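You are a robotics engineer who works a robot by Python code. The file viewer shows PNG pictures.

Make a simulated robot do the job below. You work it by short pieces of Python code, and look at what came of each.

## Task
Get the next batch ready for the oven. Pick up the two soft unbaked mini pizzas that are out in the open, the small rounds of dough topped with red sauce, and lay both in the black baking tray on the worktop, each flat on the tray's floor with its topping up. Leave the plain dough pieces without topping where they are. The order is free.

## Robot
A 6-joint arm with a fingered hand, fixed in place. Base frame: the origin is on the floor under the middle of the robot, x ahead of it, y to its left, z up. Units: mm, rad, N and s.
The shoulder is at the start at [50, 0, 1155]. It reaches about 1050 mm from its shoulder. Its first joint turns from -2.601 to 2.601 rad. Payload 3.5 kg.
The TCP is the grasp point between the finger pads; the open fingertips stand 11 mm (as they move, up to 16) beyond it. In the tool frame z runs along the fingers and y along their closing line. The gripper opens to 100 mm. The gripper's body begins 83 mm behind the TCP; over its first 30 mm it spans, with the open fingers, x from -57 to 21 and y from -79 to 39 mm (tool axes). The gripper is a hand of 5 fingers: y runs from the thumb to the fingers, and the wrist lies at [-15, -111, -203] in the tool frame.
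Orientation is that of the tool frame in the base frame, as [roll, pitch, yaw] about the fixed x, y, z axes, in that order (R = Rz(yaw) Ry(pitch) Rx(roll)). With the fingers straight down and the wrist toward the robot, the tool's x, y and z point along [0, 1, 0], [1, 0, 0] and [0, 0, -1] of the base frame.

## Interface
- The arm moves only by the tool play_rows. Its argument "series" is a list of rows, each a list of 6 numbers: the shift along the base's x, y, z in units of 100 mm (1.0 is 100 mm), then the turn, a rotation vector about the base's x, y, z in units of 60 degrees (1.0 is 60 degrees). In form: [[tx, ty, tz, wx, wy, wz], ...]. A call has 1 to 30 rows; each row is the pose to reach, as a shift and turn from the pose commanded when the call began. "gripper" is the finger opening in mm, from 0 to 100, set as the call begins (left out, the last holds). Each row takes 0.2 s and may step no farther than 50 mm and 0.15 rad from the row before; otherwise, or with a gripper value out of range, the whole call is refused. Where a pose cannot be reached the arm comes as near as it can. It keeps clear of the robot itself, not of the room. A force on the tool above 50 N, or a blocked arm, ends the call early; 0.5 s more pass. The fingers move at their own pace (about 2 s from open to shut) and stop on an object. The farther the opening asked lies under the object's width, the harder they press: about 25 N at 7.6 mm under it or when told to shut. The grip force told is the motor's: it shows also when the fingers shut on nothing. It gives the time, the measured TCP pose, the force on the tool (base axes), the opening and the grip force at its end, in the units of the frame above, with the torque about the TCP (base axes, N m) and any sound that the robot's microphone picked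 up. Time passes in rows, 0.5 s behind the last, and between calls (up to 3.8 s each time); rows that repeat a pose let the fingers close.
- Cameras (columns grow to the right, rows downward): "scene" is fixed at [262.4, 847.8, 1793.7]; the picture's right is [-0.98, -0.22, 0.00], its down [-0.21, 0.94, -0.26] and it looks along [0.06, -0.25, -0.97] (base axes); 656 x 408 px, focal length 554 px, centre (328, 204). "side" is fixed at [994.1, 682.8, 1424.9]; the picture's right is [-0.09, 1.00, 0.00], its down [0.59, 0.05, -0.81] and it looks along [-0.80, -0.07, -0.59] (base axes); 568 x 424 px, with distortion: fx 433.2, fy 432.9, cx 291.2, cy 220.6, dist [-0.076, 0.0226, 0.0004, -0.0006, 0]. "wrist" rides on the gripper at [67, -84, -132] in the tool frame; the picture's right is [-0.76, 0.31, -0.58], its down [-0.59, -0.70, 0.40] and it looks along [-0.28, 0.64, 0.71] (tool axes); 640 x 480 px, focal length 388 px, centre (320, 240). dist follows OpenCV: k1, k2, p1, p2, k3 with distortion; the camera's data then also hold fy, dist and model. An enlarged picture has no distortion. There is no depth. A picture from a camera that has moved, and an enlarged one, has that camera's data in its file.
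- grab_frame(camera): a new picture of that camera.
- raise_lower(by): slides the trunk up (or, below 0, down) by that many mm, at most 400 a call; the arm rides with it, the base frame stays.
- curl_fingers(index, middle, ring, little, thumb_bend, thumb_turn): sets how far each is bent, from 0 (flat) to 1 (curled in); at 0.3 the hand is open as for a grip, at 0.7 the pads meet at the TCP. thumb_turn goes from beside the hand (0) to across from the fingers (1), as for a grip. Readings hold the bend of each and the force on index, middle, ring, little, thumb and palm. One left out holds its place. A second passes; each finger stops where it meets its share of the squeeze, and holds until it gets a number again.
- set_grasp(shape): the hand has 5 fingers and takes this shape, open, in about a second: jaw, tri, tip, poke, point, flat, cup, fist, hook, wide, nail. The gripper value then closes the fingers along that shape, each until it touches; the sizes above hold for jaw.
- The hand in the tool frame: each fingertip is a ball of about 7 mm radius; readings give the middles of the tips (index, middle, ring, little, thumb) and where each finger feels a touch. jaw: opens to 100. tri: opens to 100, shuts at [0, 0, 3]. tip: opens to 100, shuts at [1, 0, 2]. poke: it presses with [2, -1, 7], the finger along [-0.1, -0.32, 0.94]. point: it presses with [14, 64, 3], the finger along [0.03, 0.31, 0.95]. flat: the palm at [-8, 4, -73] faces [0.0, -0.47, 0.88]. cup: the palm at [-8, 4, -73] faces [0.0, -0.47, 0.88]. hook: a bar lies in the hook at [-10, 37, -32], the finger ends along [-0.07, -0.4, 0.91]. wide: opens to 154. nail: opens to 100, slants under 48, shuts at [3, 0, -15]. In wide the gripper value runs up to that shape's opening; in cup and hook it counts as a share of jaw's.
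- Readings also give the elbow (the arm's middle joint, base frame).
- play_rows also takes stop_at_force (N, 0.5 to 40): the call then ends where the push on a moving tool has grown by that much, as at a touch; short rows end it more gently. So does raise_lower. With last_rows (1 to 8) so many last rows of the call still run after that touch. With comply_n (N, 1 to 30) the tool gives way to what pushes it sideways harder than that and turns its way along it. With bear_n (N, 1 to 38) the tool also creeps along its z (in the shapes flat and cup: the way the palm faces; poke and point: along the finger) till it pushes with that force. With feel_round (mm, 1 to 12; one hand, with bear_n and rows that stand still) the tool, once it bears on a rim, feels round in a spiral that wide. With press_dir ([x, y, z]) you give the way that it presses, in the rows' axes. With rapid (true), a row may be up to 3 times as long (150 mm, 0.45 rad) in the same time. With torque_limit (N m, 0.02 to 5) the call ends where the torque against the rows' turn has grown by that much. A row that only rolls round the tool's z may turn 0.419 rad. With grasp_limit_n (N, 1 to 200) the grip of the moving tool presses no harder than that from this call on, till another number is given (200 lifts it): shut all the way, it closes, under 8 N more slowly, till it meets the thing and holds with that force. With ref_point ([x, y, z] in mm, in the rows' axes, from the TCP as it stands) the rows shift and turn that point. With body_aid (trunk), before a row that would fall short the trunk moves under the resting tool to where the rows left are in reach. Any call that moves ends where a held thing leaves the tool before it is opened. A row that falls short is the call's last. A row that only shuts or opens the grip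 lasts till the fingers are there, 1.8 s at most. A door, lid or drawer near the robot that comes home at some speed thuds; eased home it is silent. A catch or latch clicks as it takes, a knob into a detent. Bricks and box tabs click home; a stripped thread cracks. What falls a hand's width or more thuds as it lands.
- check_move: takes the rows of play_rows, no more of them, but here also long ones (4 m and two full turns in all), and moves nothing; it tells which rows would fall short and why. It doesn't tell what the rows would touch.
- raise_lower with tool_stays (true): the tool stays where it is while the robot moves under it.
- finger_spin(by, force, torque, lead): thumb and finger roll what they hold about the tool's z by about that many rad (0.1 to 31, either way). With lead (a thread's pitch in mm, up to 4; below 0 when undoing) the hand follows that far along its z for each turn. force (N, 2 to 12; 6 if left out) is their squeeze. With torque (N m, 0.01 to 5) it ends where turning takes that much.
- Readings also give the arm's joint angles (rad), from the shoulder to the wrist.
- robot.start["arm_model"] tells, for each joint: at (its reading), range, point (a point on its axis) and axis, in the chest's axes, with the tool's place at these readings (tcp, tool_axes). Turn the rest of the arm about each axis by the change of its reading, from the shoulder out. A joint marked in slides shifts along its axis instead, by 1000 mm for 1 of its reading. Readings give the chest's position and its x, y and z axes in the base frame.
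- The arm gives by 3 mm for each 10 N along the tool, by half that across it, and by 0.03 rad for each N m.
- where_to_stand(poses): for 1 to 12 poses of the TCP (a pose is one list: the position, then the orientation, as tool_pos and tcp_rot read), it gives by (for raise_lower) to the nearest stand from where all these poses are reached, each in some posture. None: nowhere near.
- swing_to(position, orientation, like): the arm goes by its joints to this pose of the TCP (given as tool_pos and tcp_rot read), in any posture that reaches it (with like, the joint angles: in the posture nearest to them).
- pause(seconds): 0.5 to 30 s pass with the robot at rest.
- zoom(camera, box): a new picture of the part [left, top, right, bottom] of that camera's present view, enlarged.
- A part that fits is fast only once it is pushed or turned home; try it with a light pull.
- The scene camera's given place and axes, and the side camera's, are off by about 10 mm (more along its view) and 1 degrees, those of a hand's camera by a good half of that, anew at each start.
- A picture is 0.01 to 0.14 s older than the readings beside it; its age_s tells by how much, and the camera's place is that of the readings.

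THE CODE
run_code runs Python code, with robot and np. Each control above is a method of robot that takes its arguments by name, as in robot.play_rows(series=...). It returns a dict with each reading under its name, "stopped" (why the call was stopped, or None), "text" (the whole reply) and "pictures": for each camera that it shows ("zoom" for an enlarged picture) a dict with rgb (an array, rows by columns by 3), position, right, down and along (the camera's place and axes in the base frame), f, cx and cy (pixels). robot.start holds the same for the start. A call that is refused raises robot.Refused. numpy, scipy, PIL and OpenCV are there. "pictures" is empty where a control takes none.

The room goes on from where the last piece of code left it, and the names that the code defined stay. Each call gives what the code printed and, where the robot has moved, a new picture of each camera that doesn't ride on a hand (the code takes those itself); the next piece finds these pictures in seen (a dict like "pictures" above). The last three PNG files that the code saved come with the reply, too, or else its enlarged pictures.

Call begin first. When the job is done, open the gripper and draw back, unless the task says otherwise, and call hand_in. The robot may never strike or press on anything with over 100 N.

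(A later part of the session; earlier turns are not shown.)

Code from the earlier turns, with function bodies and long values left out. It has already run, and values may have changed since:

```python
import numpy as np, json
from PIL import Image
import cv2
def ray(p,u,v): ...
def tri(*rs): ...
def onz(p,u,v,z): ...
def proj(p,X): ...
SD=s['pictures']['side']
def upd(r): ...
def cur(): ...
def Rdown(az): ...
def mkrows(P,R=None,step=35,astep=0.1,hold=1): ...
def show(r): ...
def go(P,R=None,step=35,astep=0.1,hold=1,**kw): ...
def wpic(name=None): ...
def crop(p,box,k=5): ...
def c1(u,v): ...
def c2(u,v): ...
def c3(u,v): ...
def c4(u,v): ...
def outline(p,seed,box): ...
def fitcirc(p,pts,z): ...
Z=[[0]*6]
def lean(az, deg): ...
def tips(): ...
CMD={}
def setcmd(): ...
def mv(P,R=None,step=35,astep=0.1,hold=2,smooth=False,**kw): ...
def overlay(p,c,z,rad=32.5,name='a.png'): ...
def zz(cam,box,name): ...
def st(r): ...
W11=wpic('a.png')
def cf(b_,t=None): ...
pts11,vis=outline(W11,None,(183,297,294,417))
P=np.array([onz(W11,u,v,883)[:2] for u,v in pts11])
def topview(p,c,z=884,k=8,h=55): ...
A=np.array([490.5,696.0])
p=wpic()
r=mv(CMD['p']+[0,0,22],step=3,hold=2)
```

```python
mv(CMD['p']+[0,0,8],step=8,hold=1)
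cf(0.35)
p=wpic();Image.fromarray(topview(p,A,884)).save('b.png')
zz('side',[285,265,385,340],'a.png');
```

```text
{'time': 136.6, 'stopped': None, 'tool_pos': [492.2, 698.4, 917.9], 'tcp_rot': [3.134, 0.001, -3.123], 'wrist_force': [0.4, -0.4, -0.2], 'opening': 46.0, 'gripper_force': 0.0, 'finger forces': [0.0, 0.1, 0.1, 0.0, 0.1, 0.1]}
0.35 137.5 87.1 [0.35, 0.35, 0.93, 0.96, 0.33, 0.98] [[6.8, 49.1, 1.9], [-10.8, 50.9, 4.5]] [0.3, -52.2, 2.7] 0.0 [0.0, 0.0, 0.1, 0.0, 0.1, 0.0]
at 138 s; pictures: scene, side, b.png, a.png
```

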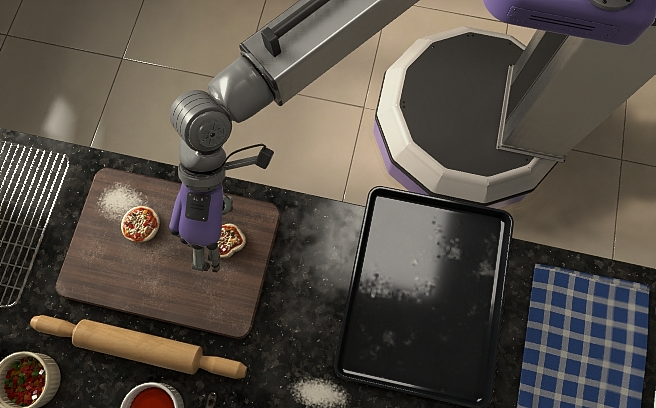

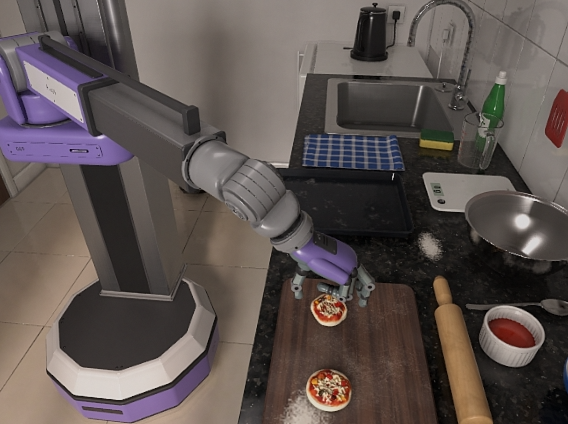

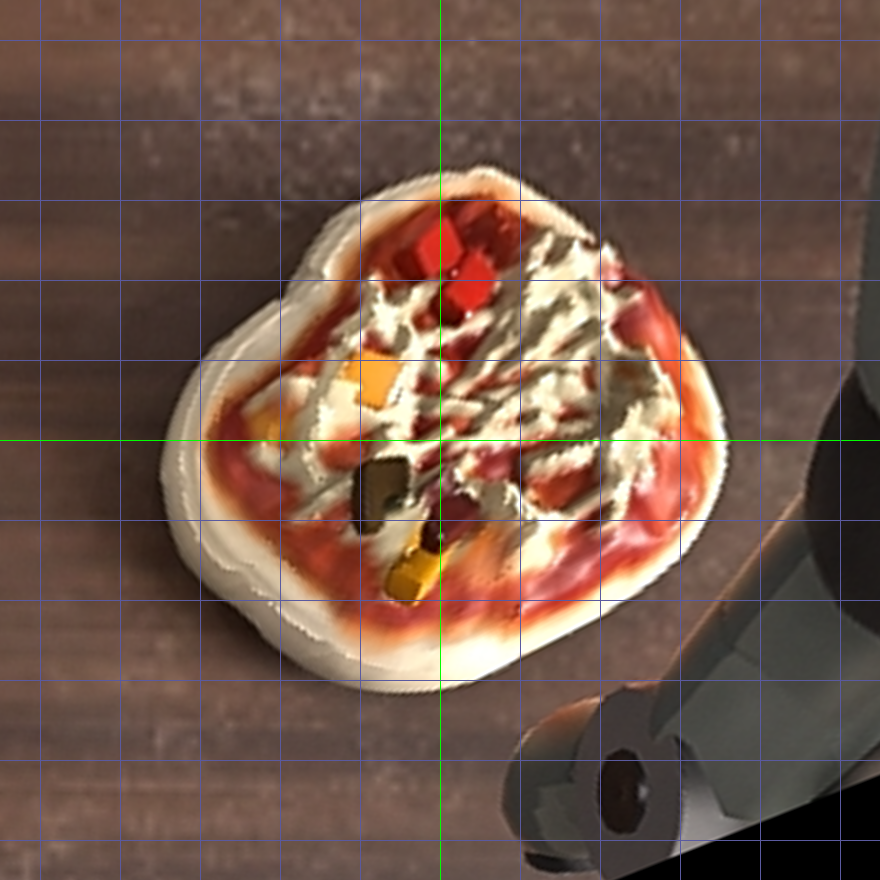

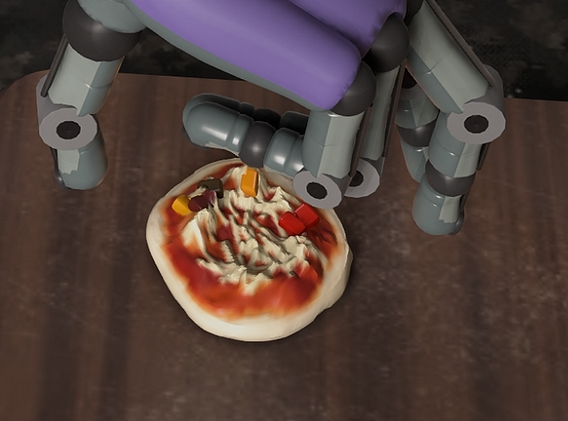

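```python
A=np.array([490.5,697.0])
Rg=lean(91,-0.5)
mv([*A,895],Rg,step=6,hold=2)
mv([*A,890],step=2,hold=3)
def fixz(zt,tol=0.5):
    for i in range(5):
        e=cur()[0][2]-zt
        if abs(e)<=tol:break
        mv(CMD['p']-[0,0,np.clip(e*0.7,-1.2,1.2)],step=2,hold=2)
fixz(889.6)
print(tips())
r=cf(0.42)
r=cf(0.53);print(r['tool_pos'],r['wrist_force'])
Image.fromarray(robot.zoom(camera='wrist',box=[200,230,440,410])['pictures']['zoom']['rgb']).save('w.png')
if r['opening']<47:
    r=mv(CMD['p']+[0,0,20],step=3,hold=2);st(r)
zz('wrist',[200,230,440,410],'a.png');zz('side',[285,255,385,330],'b.png');
```

```text
{'time': 138.8, 'stopped': None, 'tool_pos': [491.7, 697.7, 895.1], 'tcp_rot': [-3.138, -0.002, -3.123], 'wrist_force': [-0.3, -0.5, -0.5], 'opening': 87.4, 'gripper_force': 0.1, 'finger forces': [0.0, 0.0, 0.0, 0.0, 0.0, 0.0]}
{'time': 140.1, 'stopped': None, 'tool_pos': [490.4, 700.1, 888.8], 'tcp_rot': [-3.138, 0.0, -3.123], 'wrist_force': [-0.2, -0.2, 0.4], 'opening': 87.4, 'gripper_force': 0.0, 'finger forces': [0.1, 0.1, 0.0, 0.0, 0.0, 0.0]}
{'time': 140.8, 'stopped': None, 'tool_pos': [490.4, 700.1, 888.8], 'tcp_rot': [-3.14, 0.0, -3.123], 'wrist_force': [-0.5, -0.2, 0.4], 'opening': 87.4, 'gripper_force': 0.1, 'finger forces': [0.0, 0.1, 0.1, 0.0, 0.0, 0.1]}
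{'time': 141.5, 'stopped': None, 'tool_pos': [491.1, 697.6, 892.1], 'tcp_rot': [-3.14, 0.0, -3.123], 'wrist_force': [0.3, 0.3, 0.2], 'opening': 87.4, 'gripper_force': 0.1, 'finger forces': [0.0, 0.0, 0.1, 0.1, 0.0, 0.0]}
{'time': 142.2, 'stopped': None, 'tool_pos': [491.3, 698.4, 889.7], 'tcp_rot': [-3.14, 0.0, -3.123], 'wrist_force': [-0.6, 0.8, -0.3], 'opening': 87.4, 'gripper_force': 0.1, 'finger forces': [0.0, 0.0, 0.1, 0.0, 0.1, 0.0]}
[[483.59 747.36 887.72]
 [501.15 749.48 885.12]
 [514.99 683.1  931.23]
 [524.88 683.6  937.82]
 [491.78 645.79 886.28]]
0.42 143.1 70.5 [0.42, 0.42, 0.93, 0.96, 0.4, 0.98] [[6.4, 41.8, 2.9], [-10.8, 41.4, 4.0]] [2.4, -43.2, 3.9] 0.1 [0.0, 0.0, 0.1, 0.0, 0.0, 0.0]
0.53 144.0 52.0 [0.46, 0.52, 0.93, 0.96, 0.49, 0.98] [[5.7, 35.3, 4.1], [-10.9, 30.5, 4.1]] [3.2, -31.8, 4.0] 0.0 [0.0, 0.1, 0.0, 0.1, 0.1, 0.0]
[491.4, 698.3, 889.7] [0.2, -0.1, 0.7]
at 144 s; pictures: scene, side, w.png, a.png, b.png
```

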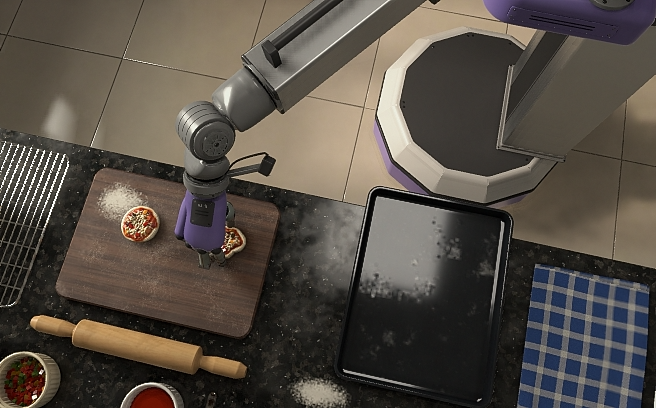

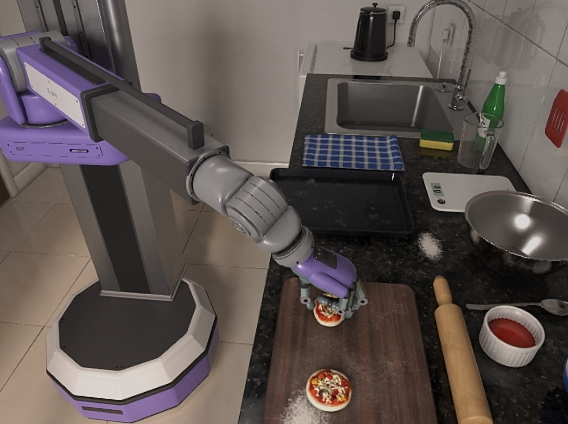

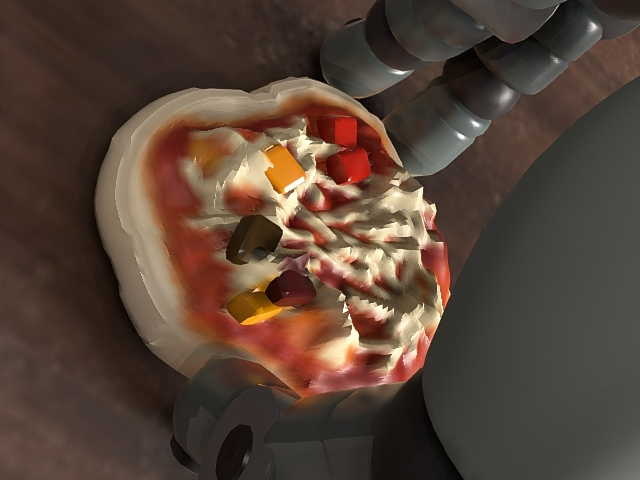

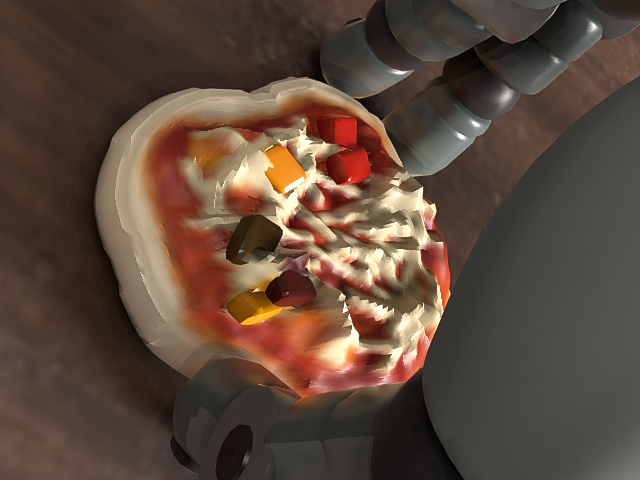

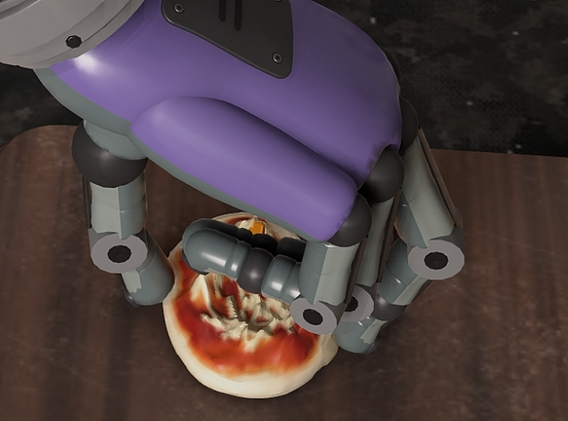

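```python
r=upd(robot.pause(seconds=0.5));st(r)
r=cf(0.54);print(r['tool_pos'],r['wrist_force'])
if r['opening']>46: r=cf(0.545)
Image.fromarray(robot.zoom(camera='wrist',box=[200,230,440,410])['pictures']['zoom']['rgb']).save('w.png')
if r['opening']<47:
    r=mv(CMD['p']+[0,0,20],step=3,hold=2);st(r)
zz('wrist',[200,230,440,410],'a.png');zz('side',[285,255,385,330],'b.png');
```

```text
144.5 None z 889.7 op 51.9 gf 0.0 [0.0, 0.1, 0.1, 0.1, 0.0, 0.1] [-0.1, -0.21, 0.55] [[5.7, 35.3, 4.1], [-10.9, 30.5, 4.1]] [4.3, -30.4, 3.6]
0.54 145.8 43.5 [0.53, 0.53, 0.93, 0.96, 0.54, 0.98] [[6.2, 28.7, 3.5], [-11.0, 28.4, 3.7]] [4.2, -30.0, 3.7] 0.0 [0.0, 0.1, 0.0, 0.0, 0.0, 0.1]
[491.3, 698.4, 889.8] [-0.1, 0.8, 0.3]
{'time': 147.2, 'stopped': 'stopped in row 5: the held thing left the tool; the commanded pose is now the measured one', 'tool_pos': [490.3, 698.9, 900.5], 'tcp_rot': [-3.14, 0.0, -3.123], 'wrist_force': [0.7, -0.3, 0.3], 'opening': 40.8, 'gripper_force': 0.1, 'finger forces': [0.0, 0.0, 0.0, 0.0, 0.0, 0.1]}
stopped in row 5: the held thing left the tool; the commanded pose is now the measured one
147.2 stopped in row 5: the held thing left the tool; the commanded pose is now the measured one z 900.5 op 40.8 gf 0.1 [0.0, 0.0, 0.0, 0.0, 0.0, 0.1] None [[6.1, 26.7, 3.5], [-11.0, 28.4, 3.7]] [3.7, -29.3, 4.0]
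at 147 s; pictures: scene, side, w.png, a.png, b.png
```

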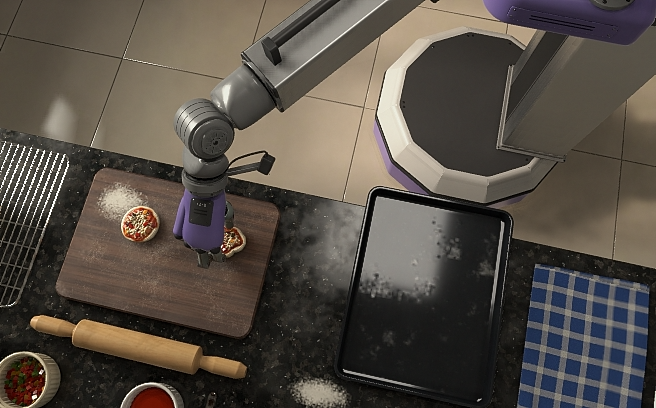

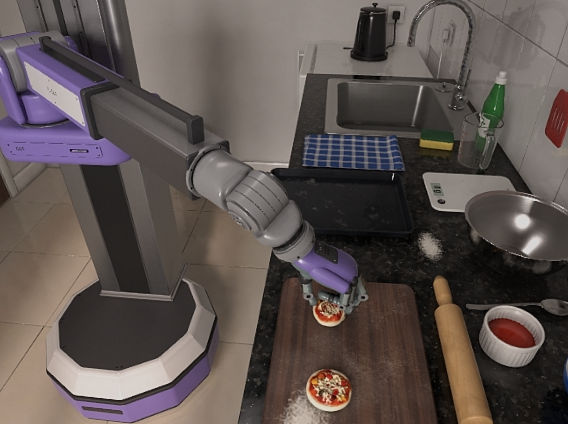

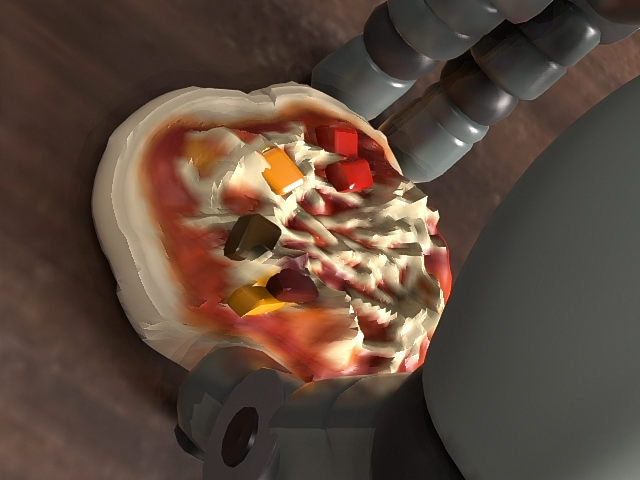

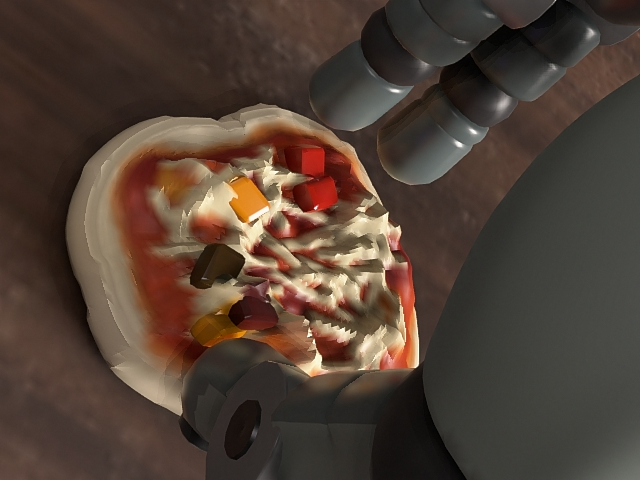

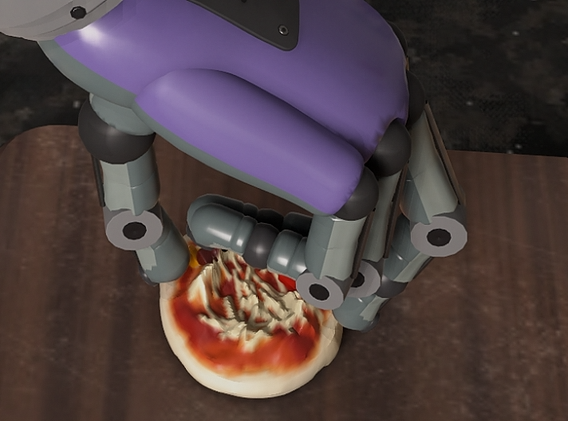

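```python
setcmd()
cf(0.35)
mv([*A,935],step=15)
p=wpic();Image.fromarray(topview(p,A,884)).save('b.png')
mv([440,690,915],Rdown(20),step=15,hold=3)
p=wpic('w.png');W12=p
for c in([638,698.5,882],[*A,882]):print(proj(p,c))
```

```text
0.35 148.2 86.3 [0.35, 0.35, 0.93, 0.96, 0.35, 0.98] [[5.9, 48.7, 2.1], [-11.3, 51.0, 3.9]] [1.0, -51.4, 3.3] 0.0 [0.1, 0.0, 0.1, 0.0, 0.0, 0.1]
{'time': 149.3, 'stopped': None, 'tool_pos': [490.7, 698.0, 933.0], 'tcp_rot': [-3.138, 0.0, -3.123], 'wrist_force': [0.1, -1.1, 0.1], 'opening': 87.1, 'gripper_force': 0.1, 'finger forces': [0.1, 0.0, 0.0, 0.0, 0.0, 0.1]}
{'time': 152.6, 'stopped': None, 'tool_pos': [440.9, 689.8, 913.8], 'tcp_rot': [-3.14, 0.0, 1.921], 'wrist_force': [-0.4, 0.0, -0.1], 'opening': 87.1, 'gripper_force': 0.0, 'finger forces': [0.0, 0.1, 0.1, 0.1, 0.1, 0.0]}
[420.55 179.75]
[328.74 271.04]
at 153 s; pictures: scene, side, b.png, w.png
```

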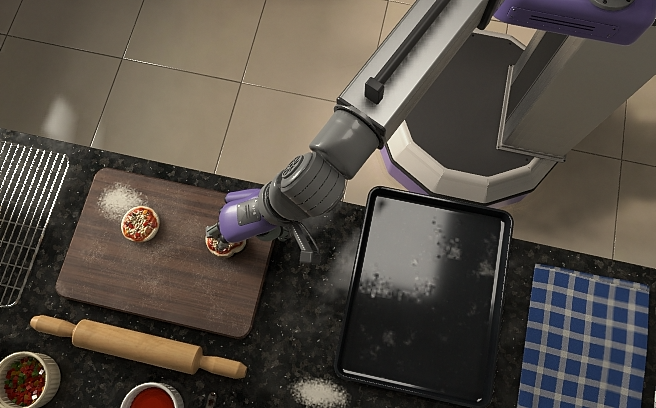

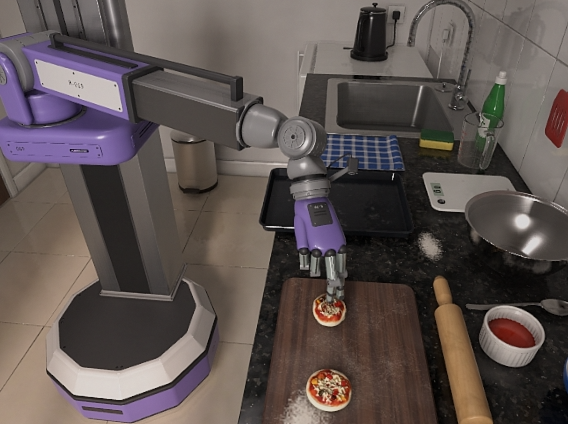

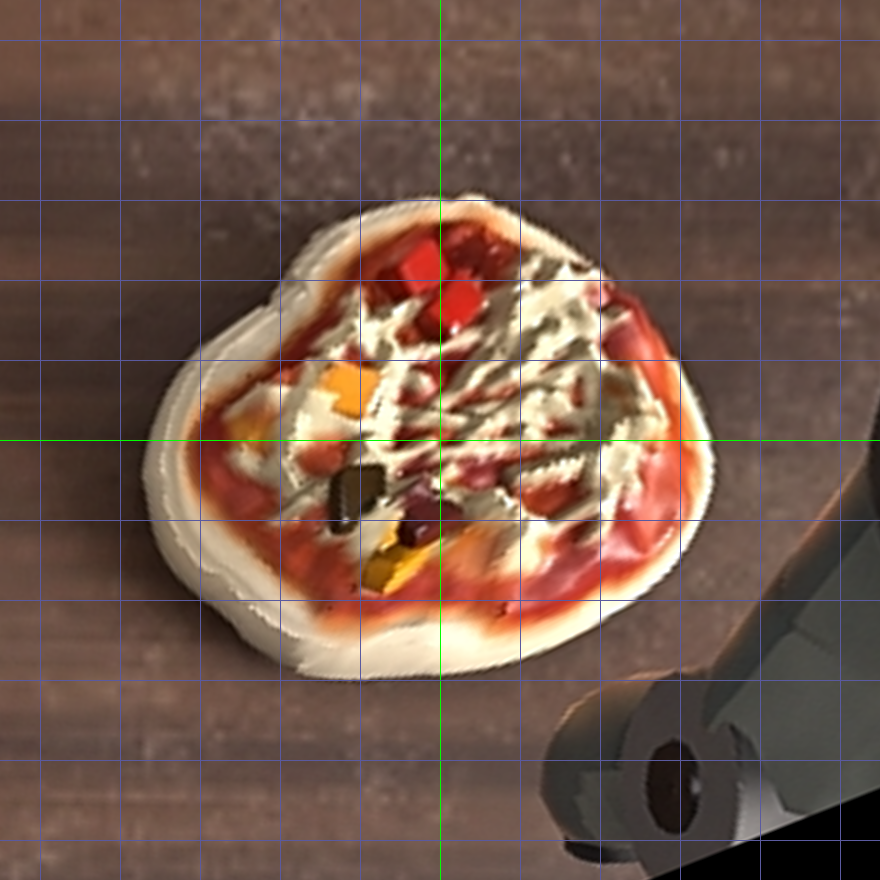

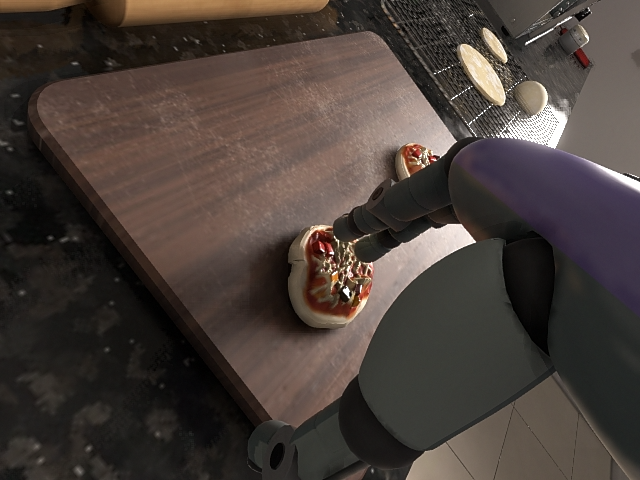

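```python
mv([430,700,900],Rdown(-5),step=15,hold=3)
p=wpic('w.png')
for c,n in(([638,698.5,882],'a.png'),([*A,882],'b.png')):
    u,v=proj(p,c);d=np.array(c)-p['position'];print(u,v,np.degrees(np.arctan2(-d[2],np.hypot(d[0],d[1]))),np.linalg.norm(d))
    k=55 if n=='a.png' else 80
    zz('wrist',[int(u-k),int(v-k*.75),int(u+k),int(v+k*.75)],n)
```

```text
{'time': 154.3, 'stopped': None, 'tool_pos': [430.3, 700.0, 899.0], 'tcp_rot': [3.137, 0.001, 1.485], 'wrist_force': [0.8, 0.9, 2.1], 'opening': 87.1, 'gripper_force': 0.1, 'finger forces': [0.1, 0.0, 0.0, 0.0, 0.1, 0.0]}
371.12595410252504 94.55789908906283 26.525065704062285 331.8485347263116
332.62929262209207 232.29322615992993 42.87338086391888 217.81930584776
at 154 s; pictures: scene, side, w.png, a.png, b.png
```

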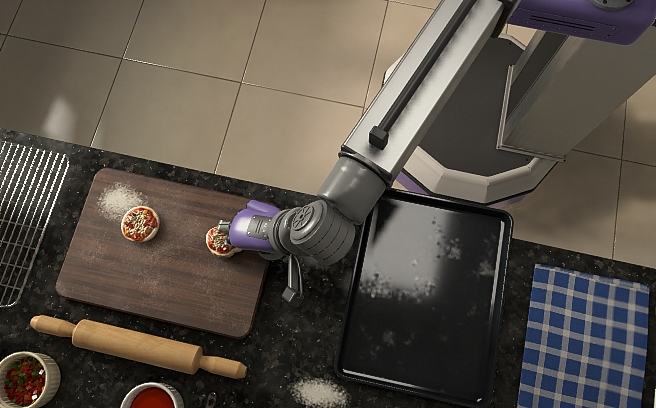

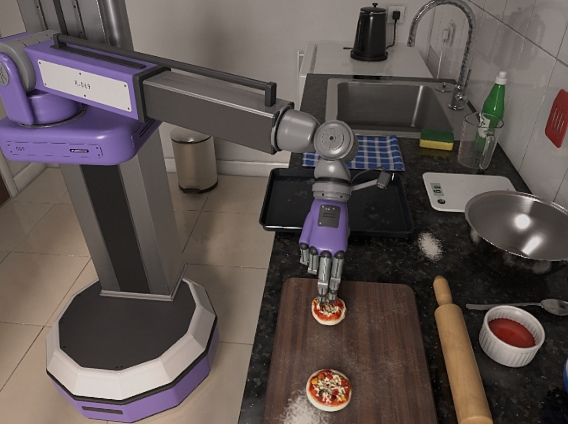

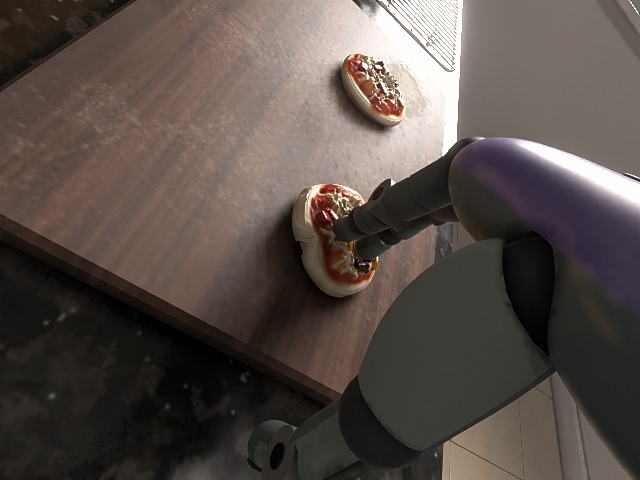

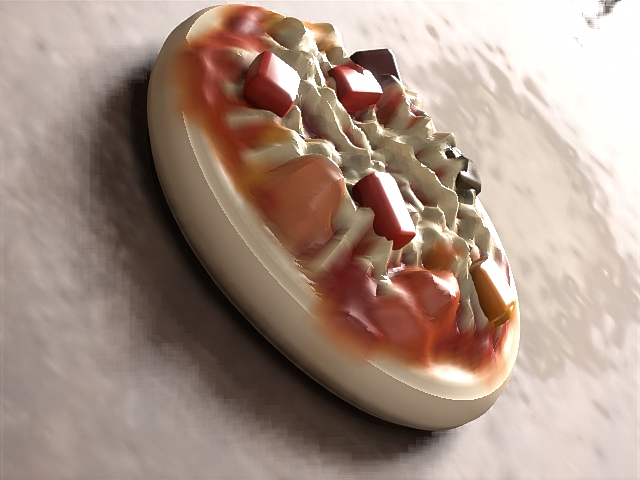

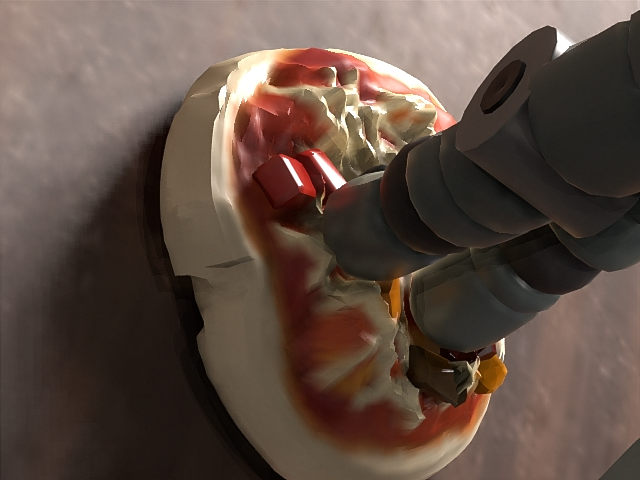

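```python
print(tips())
mv([430,700,950],step=12,hold=2)
mv([490,697,960],Rdown(20),step=20,hold=3)
p=wpic('w.png');W13=p
Image.fromarray(topview(p,A,884)).save('b.png')
zz('side',[285,275,385,340],'a.png');
```

```text
[[479.34 701.7  897.12]
 [482.19 685.8  894.85]
 [412.37 678.1  940.45]
 [411.79 668.22 947.06]
 [379.19 705.4  895.46]]
{'time': 155.9, 'stopped': None, 'tool_pos': [430.2, 701.2, 949.4], 'tcp_rot': [3.139, 0.001, 1.484], 'wrist_force': [0.5, 0.4, 0.1], 'opening': 87.1, 'gripper_force': 0.0, 'finger forces': [0.1, 0.0, 0.0, 0.1, 0.0, 0.0]}
{'time': 157.6, 'stopped': None, 'tool_pos': [490.1, 700.4, 959.8], 'tcp_rot': [3.136, 0.001, 1.923], 'wrist_force': [-0.4, -0.8, 0.2], 'opening': 87.1, 'gripper_force': 0.1, 'finger forces': [0.1, 0.0, 0.0, 0.0, 0.0, 0.0]}
at 158 s; pictures: scene, side, w.png, b.png, a.png
```

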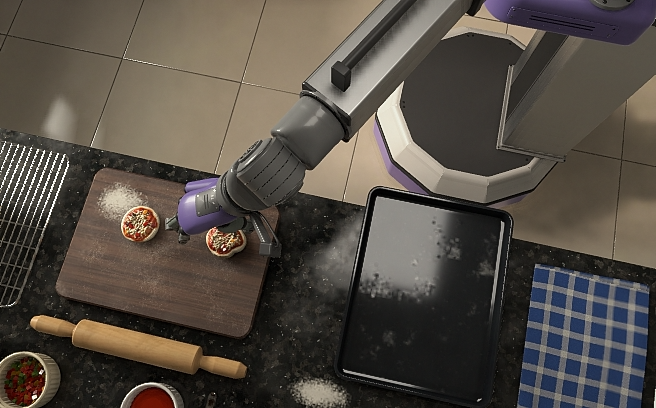

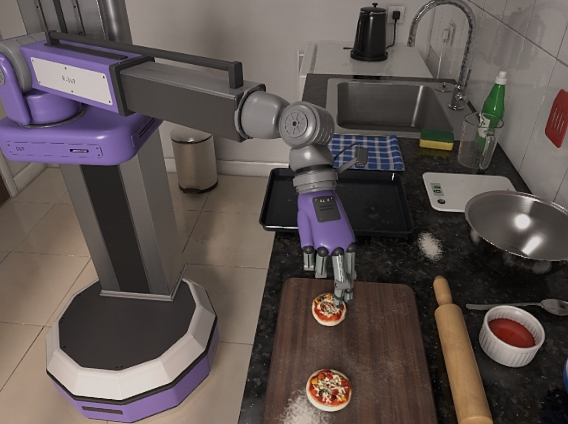

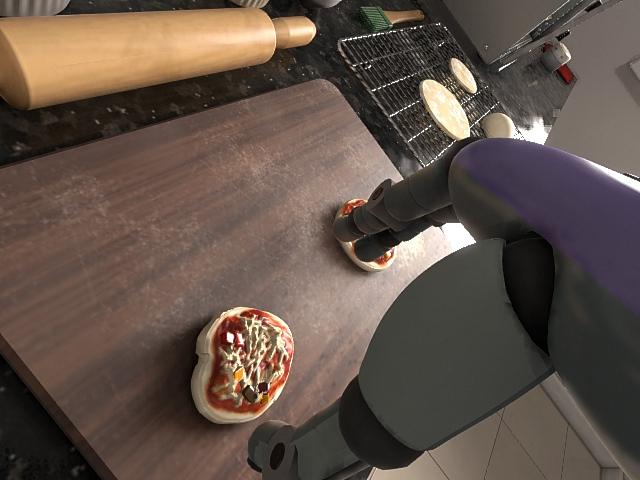

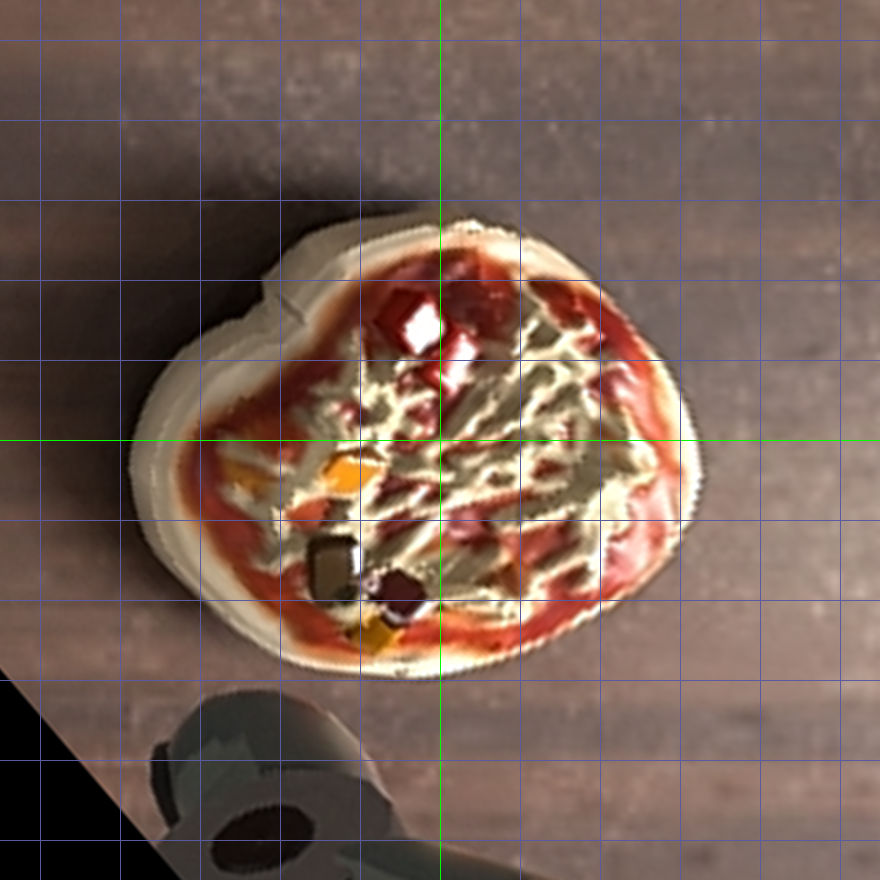

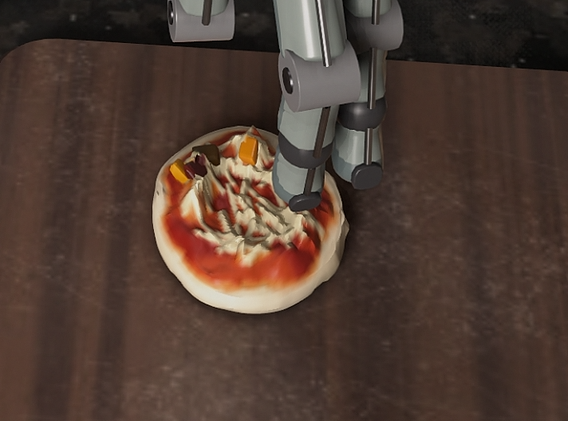

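```python
mv([540,560,1150],Rdown(80),hold=3)
r=upd(robot.set_grasp(shape='nail'));print(r['opening'],r['fingertips'])
c=proj(SD,cur()[0]+[0,0,10]);print(c)
box=[int(c[0]-48),int(c[1]-32),int(c[0]+48),int(c[1]+40)]
ims=[];wims=[];TAB=[]
for g in(84,76,70,66,62,58,54,50,46,42,36):
    r=upd(robot.play_rows(series=Z*3,gripper=g));print(g,r['opening'],r['fingertips'][0],r['fingertips'][4],r['fingertips'][1],r['time'])
    TAB.append((g,r['fingertips'][0],r['fingertips'][4]))
    if g in(76,66,58,54,46,36):
        ims.append(robot.zoom(camera='side',box=box)['pictures']['zoom']['rgb'])
        wims.append(robot.zoom(camera='wrist',box=[200,190,480,470])['pictures']['zoom']['rgb'])
Image.fromarray(np.vstack([np.hstack(ims[:3]),np.hstack(ims[3:])])).save('a.png')
Image.fromarray(np.vstack([np.hstack(wims[:3]),np.hstack(wims[3:])])).save('b.png')
```

```text
{'time': 160.5, 'stopped': None, 'tool_pos': [540.8, 561.8, 1150.2], 'tcp_rot': [3.14, 0.006, 2.968], 'wrist_force': [0.5, -0.2, 0.0], 'opening': 87.2, 'gripper_force': 0.0, 'finger forces': [0.1, 0.0, 0.0, 0.0, 0.0, 0.0]}
99.9 [[1.0, 54.8, -1.0], [-7.8, -9.8, -28.7], [-23.4, -15.8, -41.5], [-33.3, -15.5, -48.1], [0.0, -59.1, 2.4]]
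[227.17 171.47]
84 77.3 [0.9, 47.9, 1.4] [-0.6, -50.2, 2.5] [-9.4, -11.1, -31.9] 167.0
76 77.2 [0.3, 44.7, 2.3] [0.7, -47.0, 2.9] [-9.4, -11.1, -31.9] 168.0
70 70.4 [0.3, 42.1, 2.5] [-0.2, -42.7, 1.5] [-9.2, -12.5, -31.4] 169.0
66 69.5 [0.3, 24.1, 0.1] [1.1, -27.2, 1.3] [-9.8, -13.2, -37.4] 170.4
62 61.6 [0.2, 38.6, -4.7] [-0.2, -39.5, -4.7] [-8.6, -11.3, -31.9] 172.5
58 57.9 [-0.3, 35.8, -6.6] [0.6, -35.4, -7.6] [-8.3, -12.5, -31.7] 173.5
54 53.9 [-0.2, 32.9, -8.9] [-0.1, -33.6, -9.4] [-7.8, -11.9, -32.6] 174.7
50 49.5 [0.5, 31.6, -13.1] [0.3, -31.9, -12.0] [-9.0, -11.4, -31.8] 175.8
46 45.9 [0.8, 30.2, -13.8] [1.7, -30.2, -13.4] [-9.0, -11.4, -31.8] 176.7
42 42.4 [0.7, 29.1, -13.8] [2.3, -27.6, -13.3] [-9.0, -11.4, -31.8] 177.5
36 36.7 [1.7, 25.0, -13.8] [1.4, -26.2, -14.7] [-9.0, -11.4, -31.8] 178.5
at 179 s; pictures: scene, side, a.png, b.png
```

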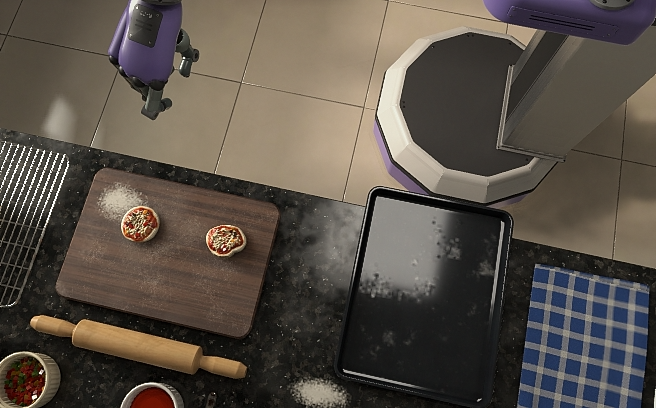

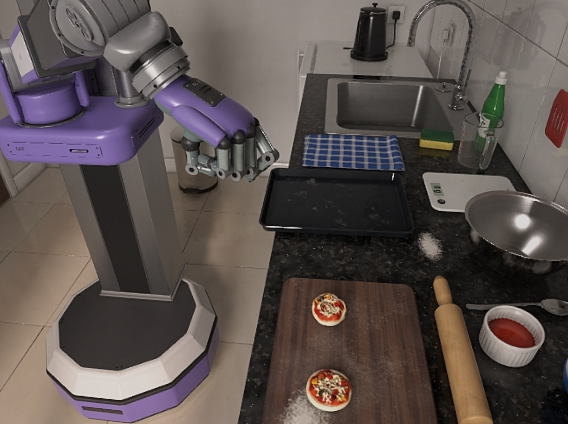

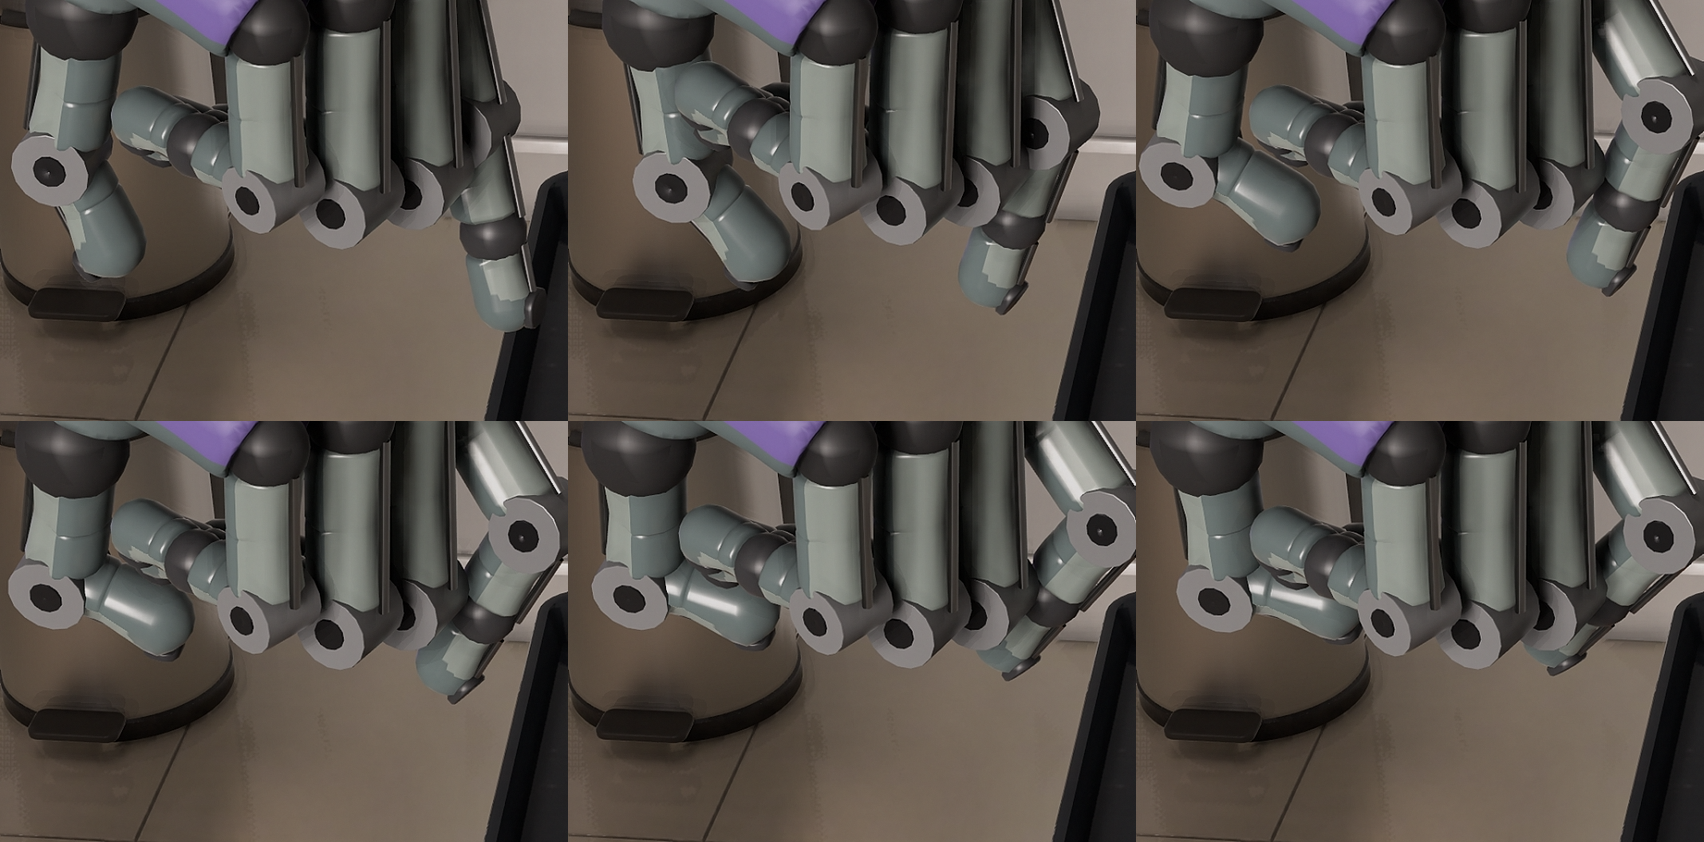

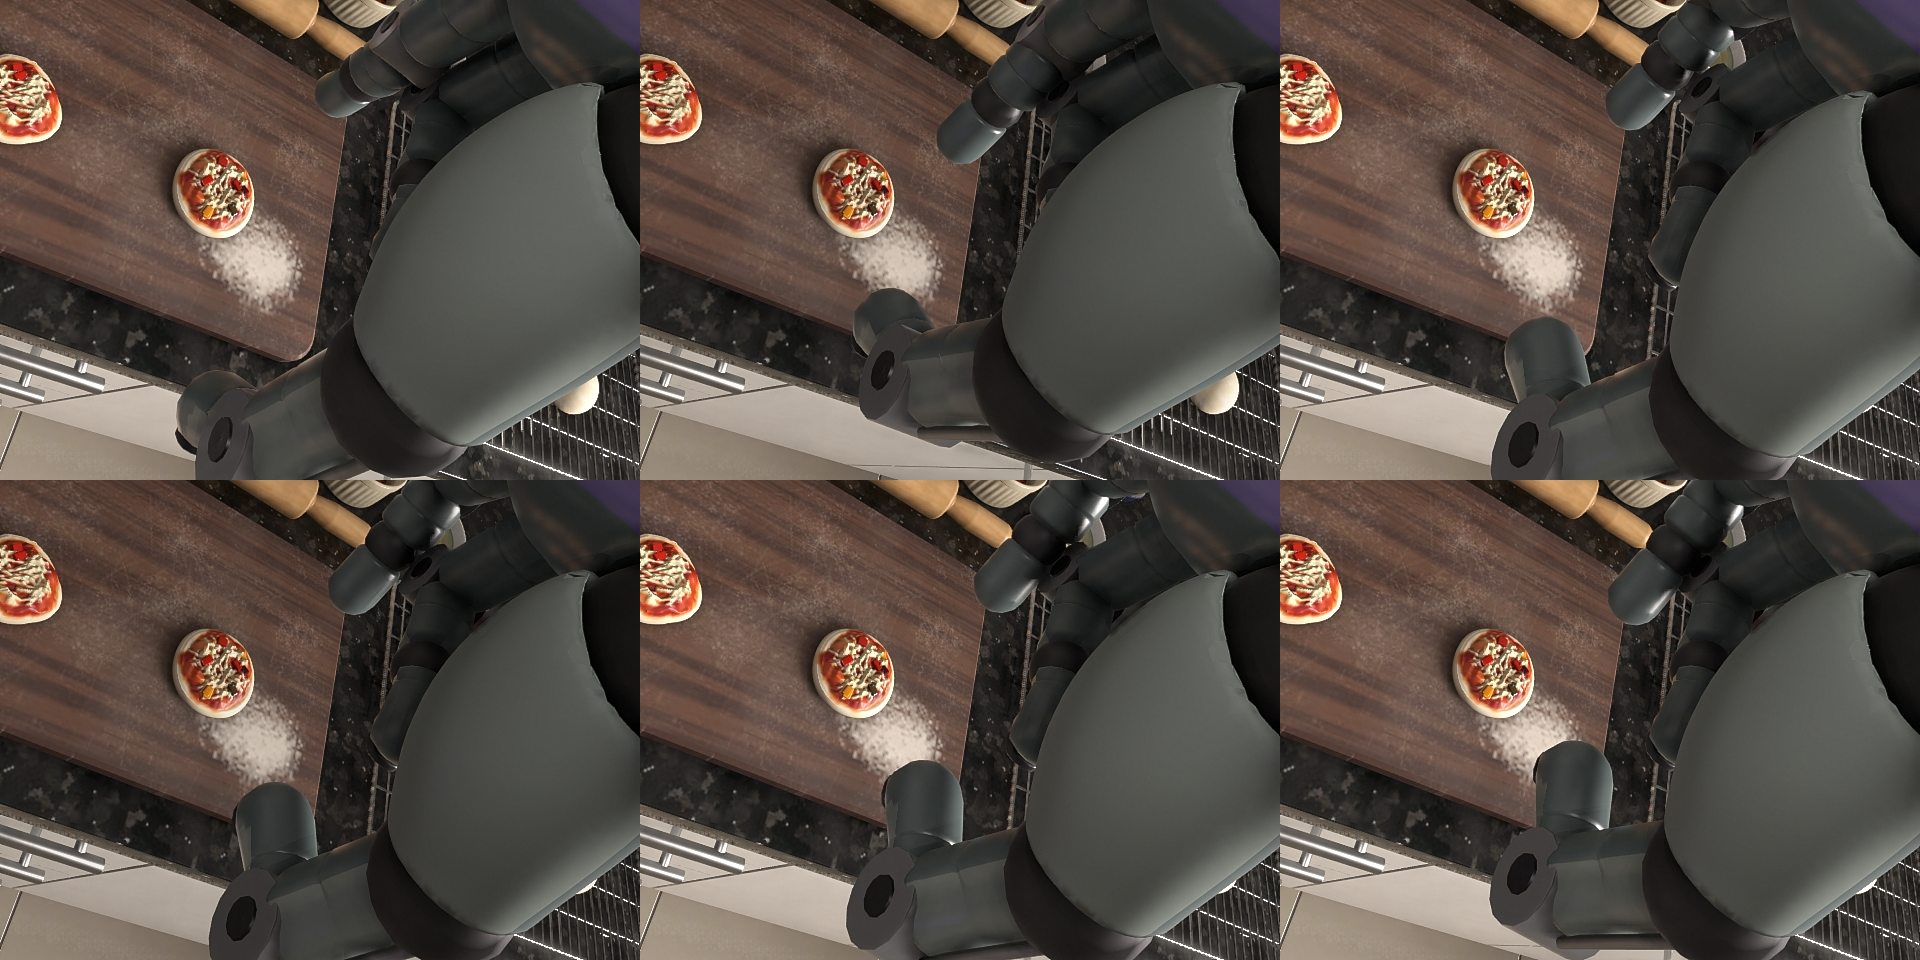

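```python
r=upd(robot.set_grasp(shape='tri'))
for tb in(0.3,0.2,0.1,0.0):
    r=upd(robot.curl_fingers(index=0.4,middle=0.4,thumb_bend=tb));print(tb,r['bend'],r['fingertips'])
mv([470,680,1000],Rdown(45),hold=0)
mv([430,690,960],Rdown(20),hold=3)
E1=wpic('w.png')
def topv(p,c,z,k=4,h=110):
    g=np.arange(-h*k,h*k)/k
    X,Y=np.meshgrid(c[0]+g,c[1]-g)
    D=np.stack([X,Y,np.full_like(X,z)],-1)-p['position']
    zc=D@p['along'];u=p['cx']+p['f']*(D@p['right'])/zc;v=p['cy']+p['f']*(D@p['down'])/zc
    im=cv2.remap(p['rgb'],u.astype(np.float32),v.astype(np.float32),cv2.INTER_CUBIC).copy()
    im=(255*(im/255)**0.7).astype(np.uint8)
    for i in range(-h,h+1,10):
        j=(i+h)*k
        cv2.line(im,(j,0),(j,12),(255,255,0),1);cv2.line(im,(0,j),(12,j),(255,255,0),1)
        if i%20==0:
            cv2.putText(im,str(int(c[0]+i)),(j-12,26),0,.4,(255,255,0));cv2.putText(im,str(int(c[1]-i)),(14,j+4),0,.4,(255,255,0))
        for m in range(-h,h+1,10): cv2.circle(im,(j,(m+h)*k),1,(0,255,255),-1)
    return im
Image.fromarray(np.hstack([topv(E1,[460,690],876),topv(W11,[460,690],876)])).save('a.png')
```

```text
0.3 [0.4, 0.4, 0.93, 0.95, 0.27, 0.97] [[6.4, 44.6, 2.7], [-11.3, 45.0, 4.1], [-24.5, -16.6, -39.8], [-33.2, -15.1, -47.9], [0.4, -58.1, 3.1]]
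0.2 [0.4, 0.4, 0.93, 0.95, 0.19, 0.98] [[6.4, 44.6, 2.7], [-11.3, 45.0, 4.1], [-24.5, -16.6, -39.8], [-33.2, -15.1, -47.9], [-0.5, -60.9, 1.8]]
0.1 [0.4, 0.4, 0.93, 0.95, 0.13, 0.97] [[6.4, 44.6, 2.7], [-11.3, 45.0, 4.1], [-24.5, -16.6, -39.8], [-33.2, -15.1, -47.9], [-0.8, -64.2, 1.1]]
0.0 [0.4, 0.4, 0.93, 0.95, 0.0, 0.98] [[6.4, 44.6, 2.7], [-11.3, 45.0, 4.1], [-24.5, -16.6, -39.8], [-33.2, -15.1, -47.9], [0.3, -66.8, -1.2]]
{'time': 184.9, 'stopped': None, 'tool_pos': [470.4, 681.4, 999.4], 'tcp_rot': [-3.139, 0.003, 2.356], 'wrist_force': [0.2, -0.4, 0.0], 'opening': 97.0, 'gripper_force': 0.0, 'finger forces': [0.0, 0.0, 0.1, 0.1, 0.0, 0.0]}
{'time': 186.6, 'stopped': None, 'tool_pos': [428.7, 690.1, 959.4], 'tcp_rot': [3.141, -0.001, 1.923], 'wrist_force': [0.2, -0.2, -0.3], 'opening': 97.0, 'gripper_force': 0.0, 'finger forces': [0.0, 0.0, 0.1, 0.0, 0.1, 0.0]}
at 187 s; pictures: scene, side, w.png, a.png
```

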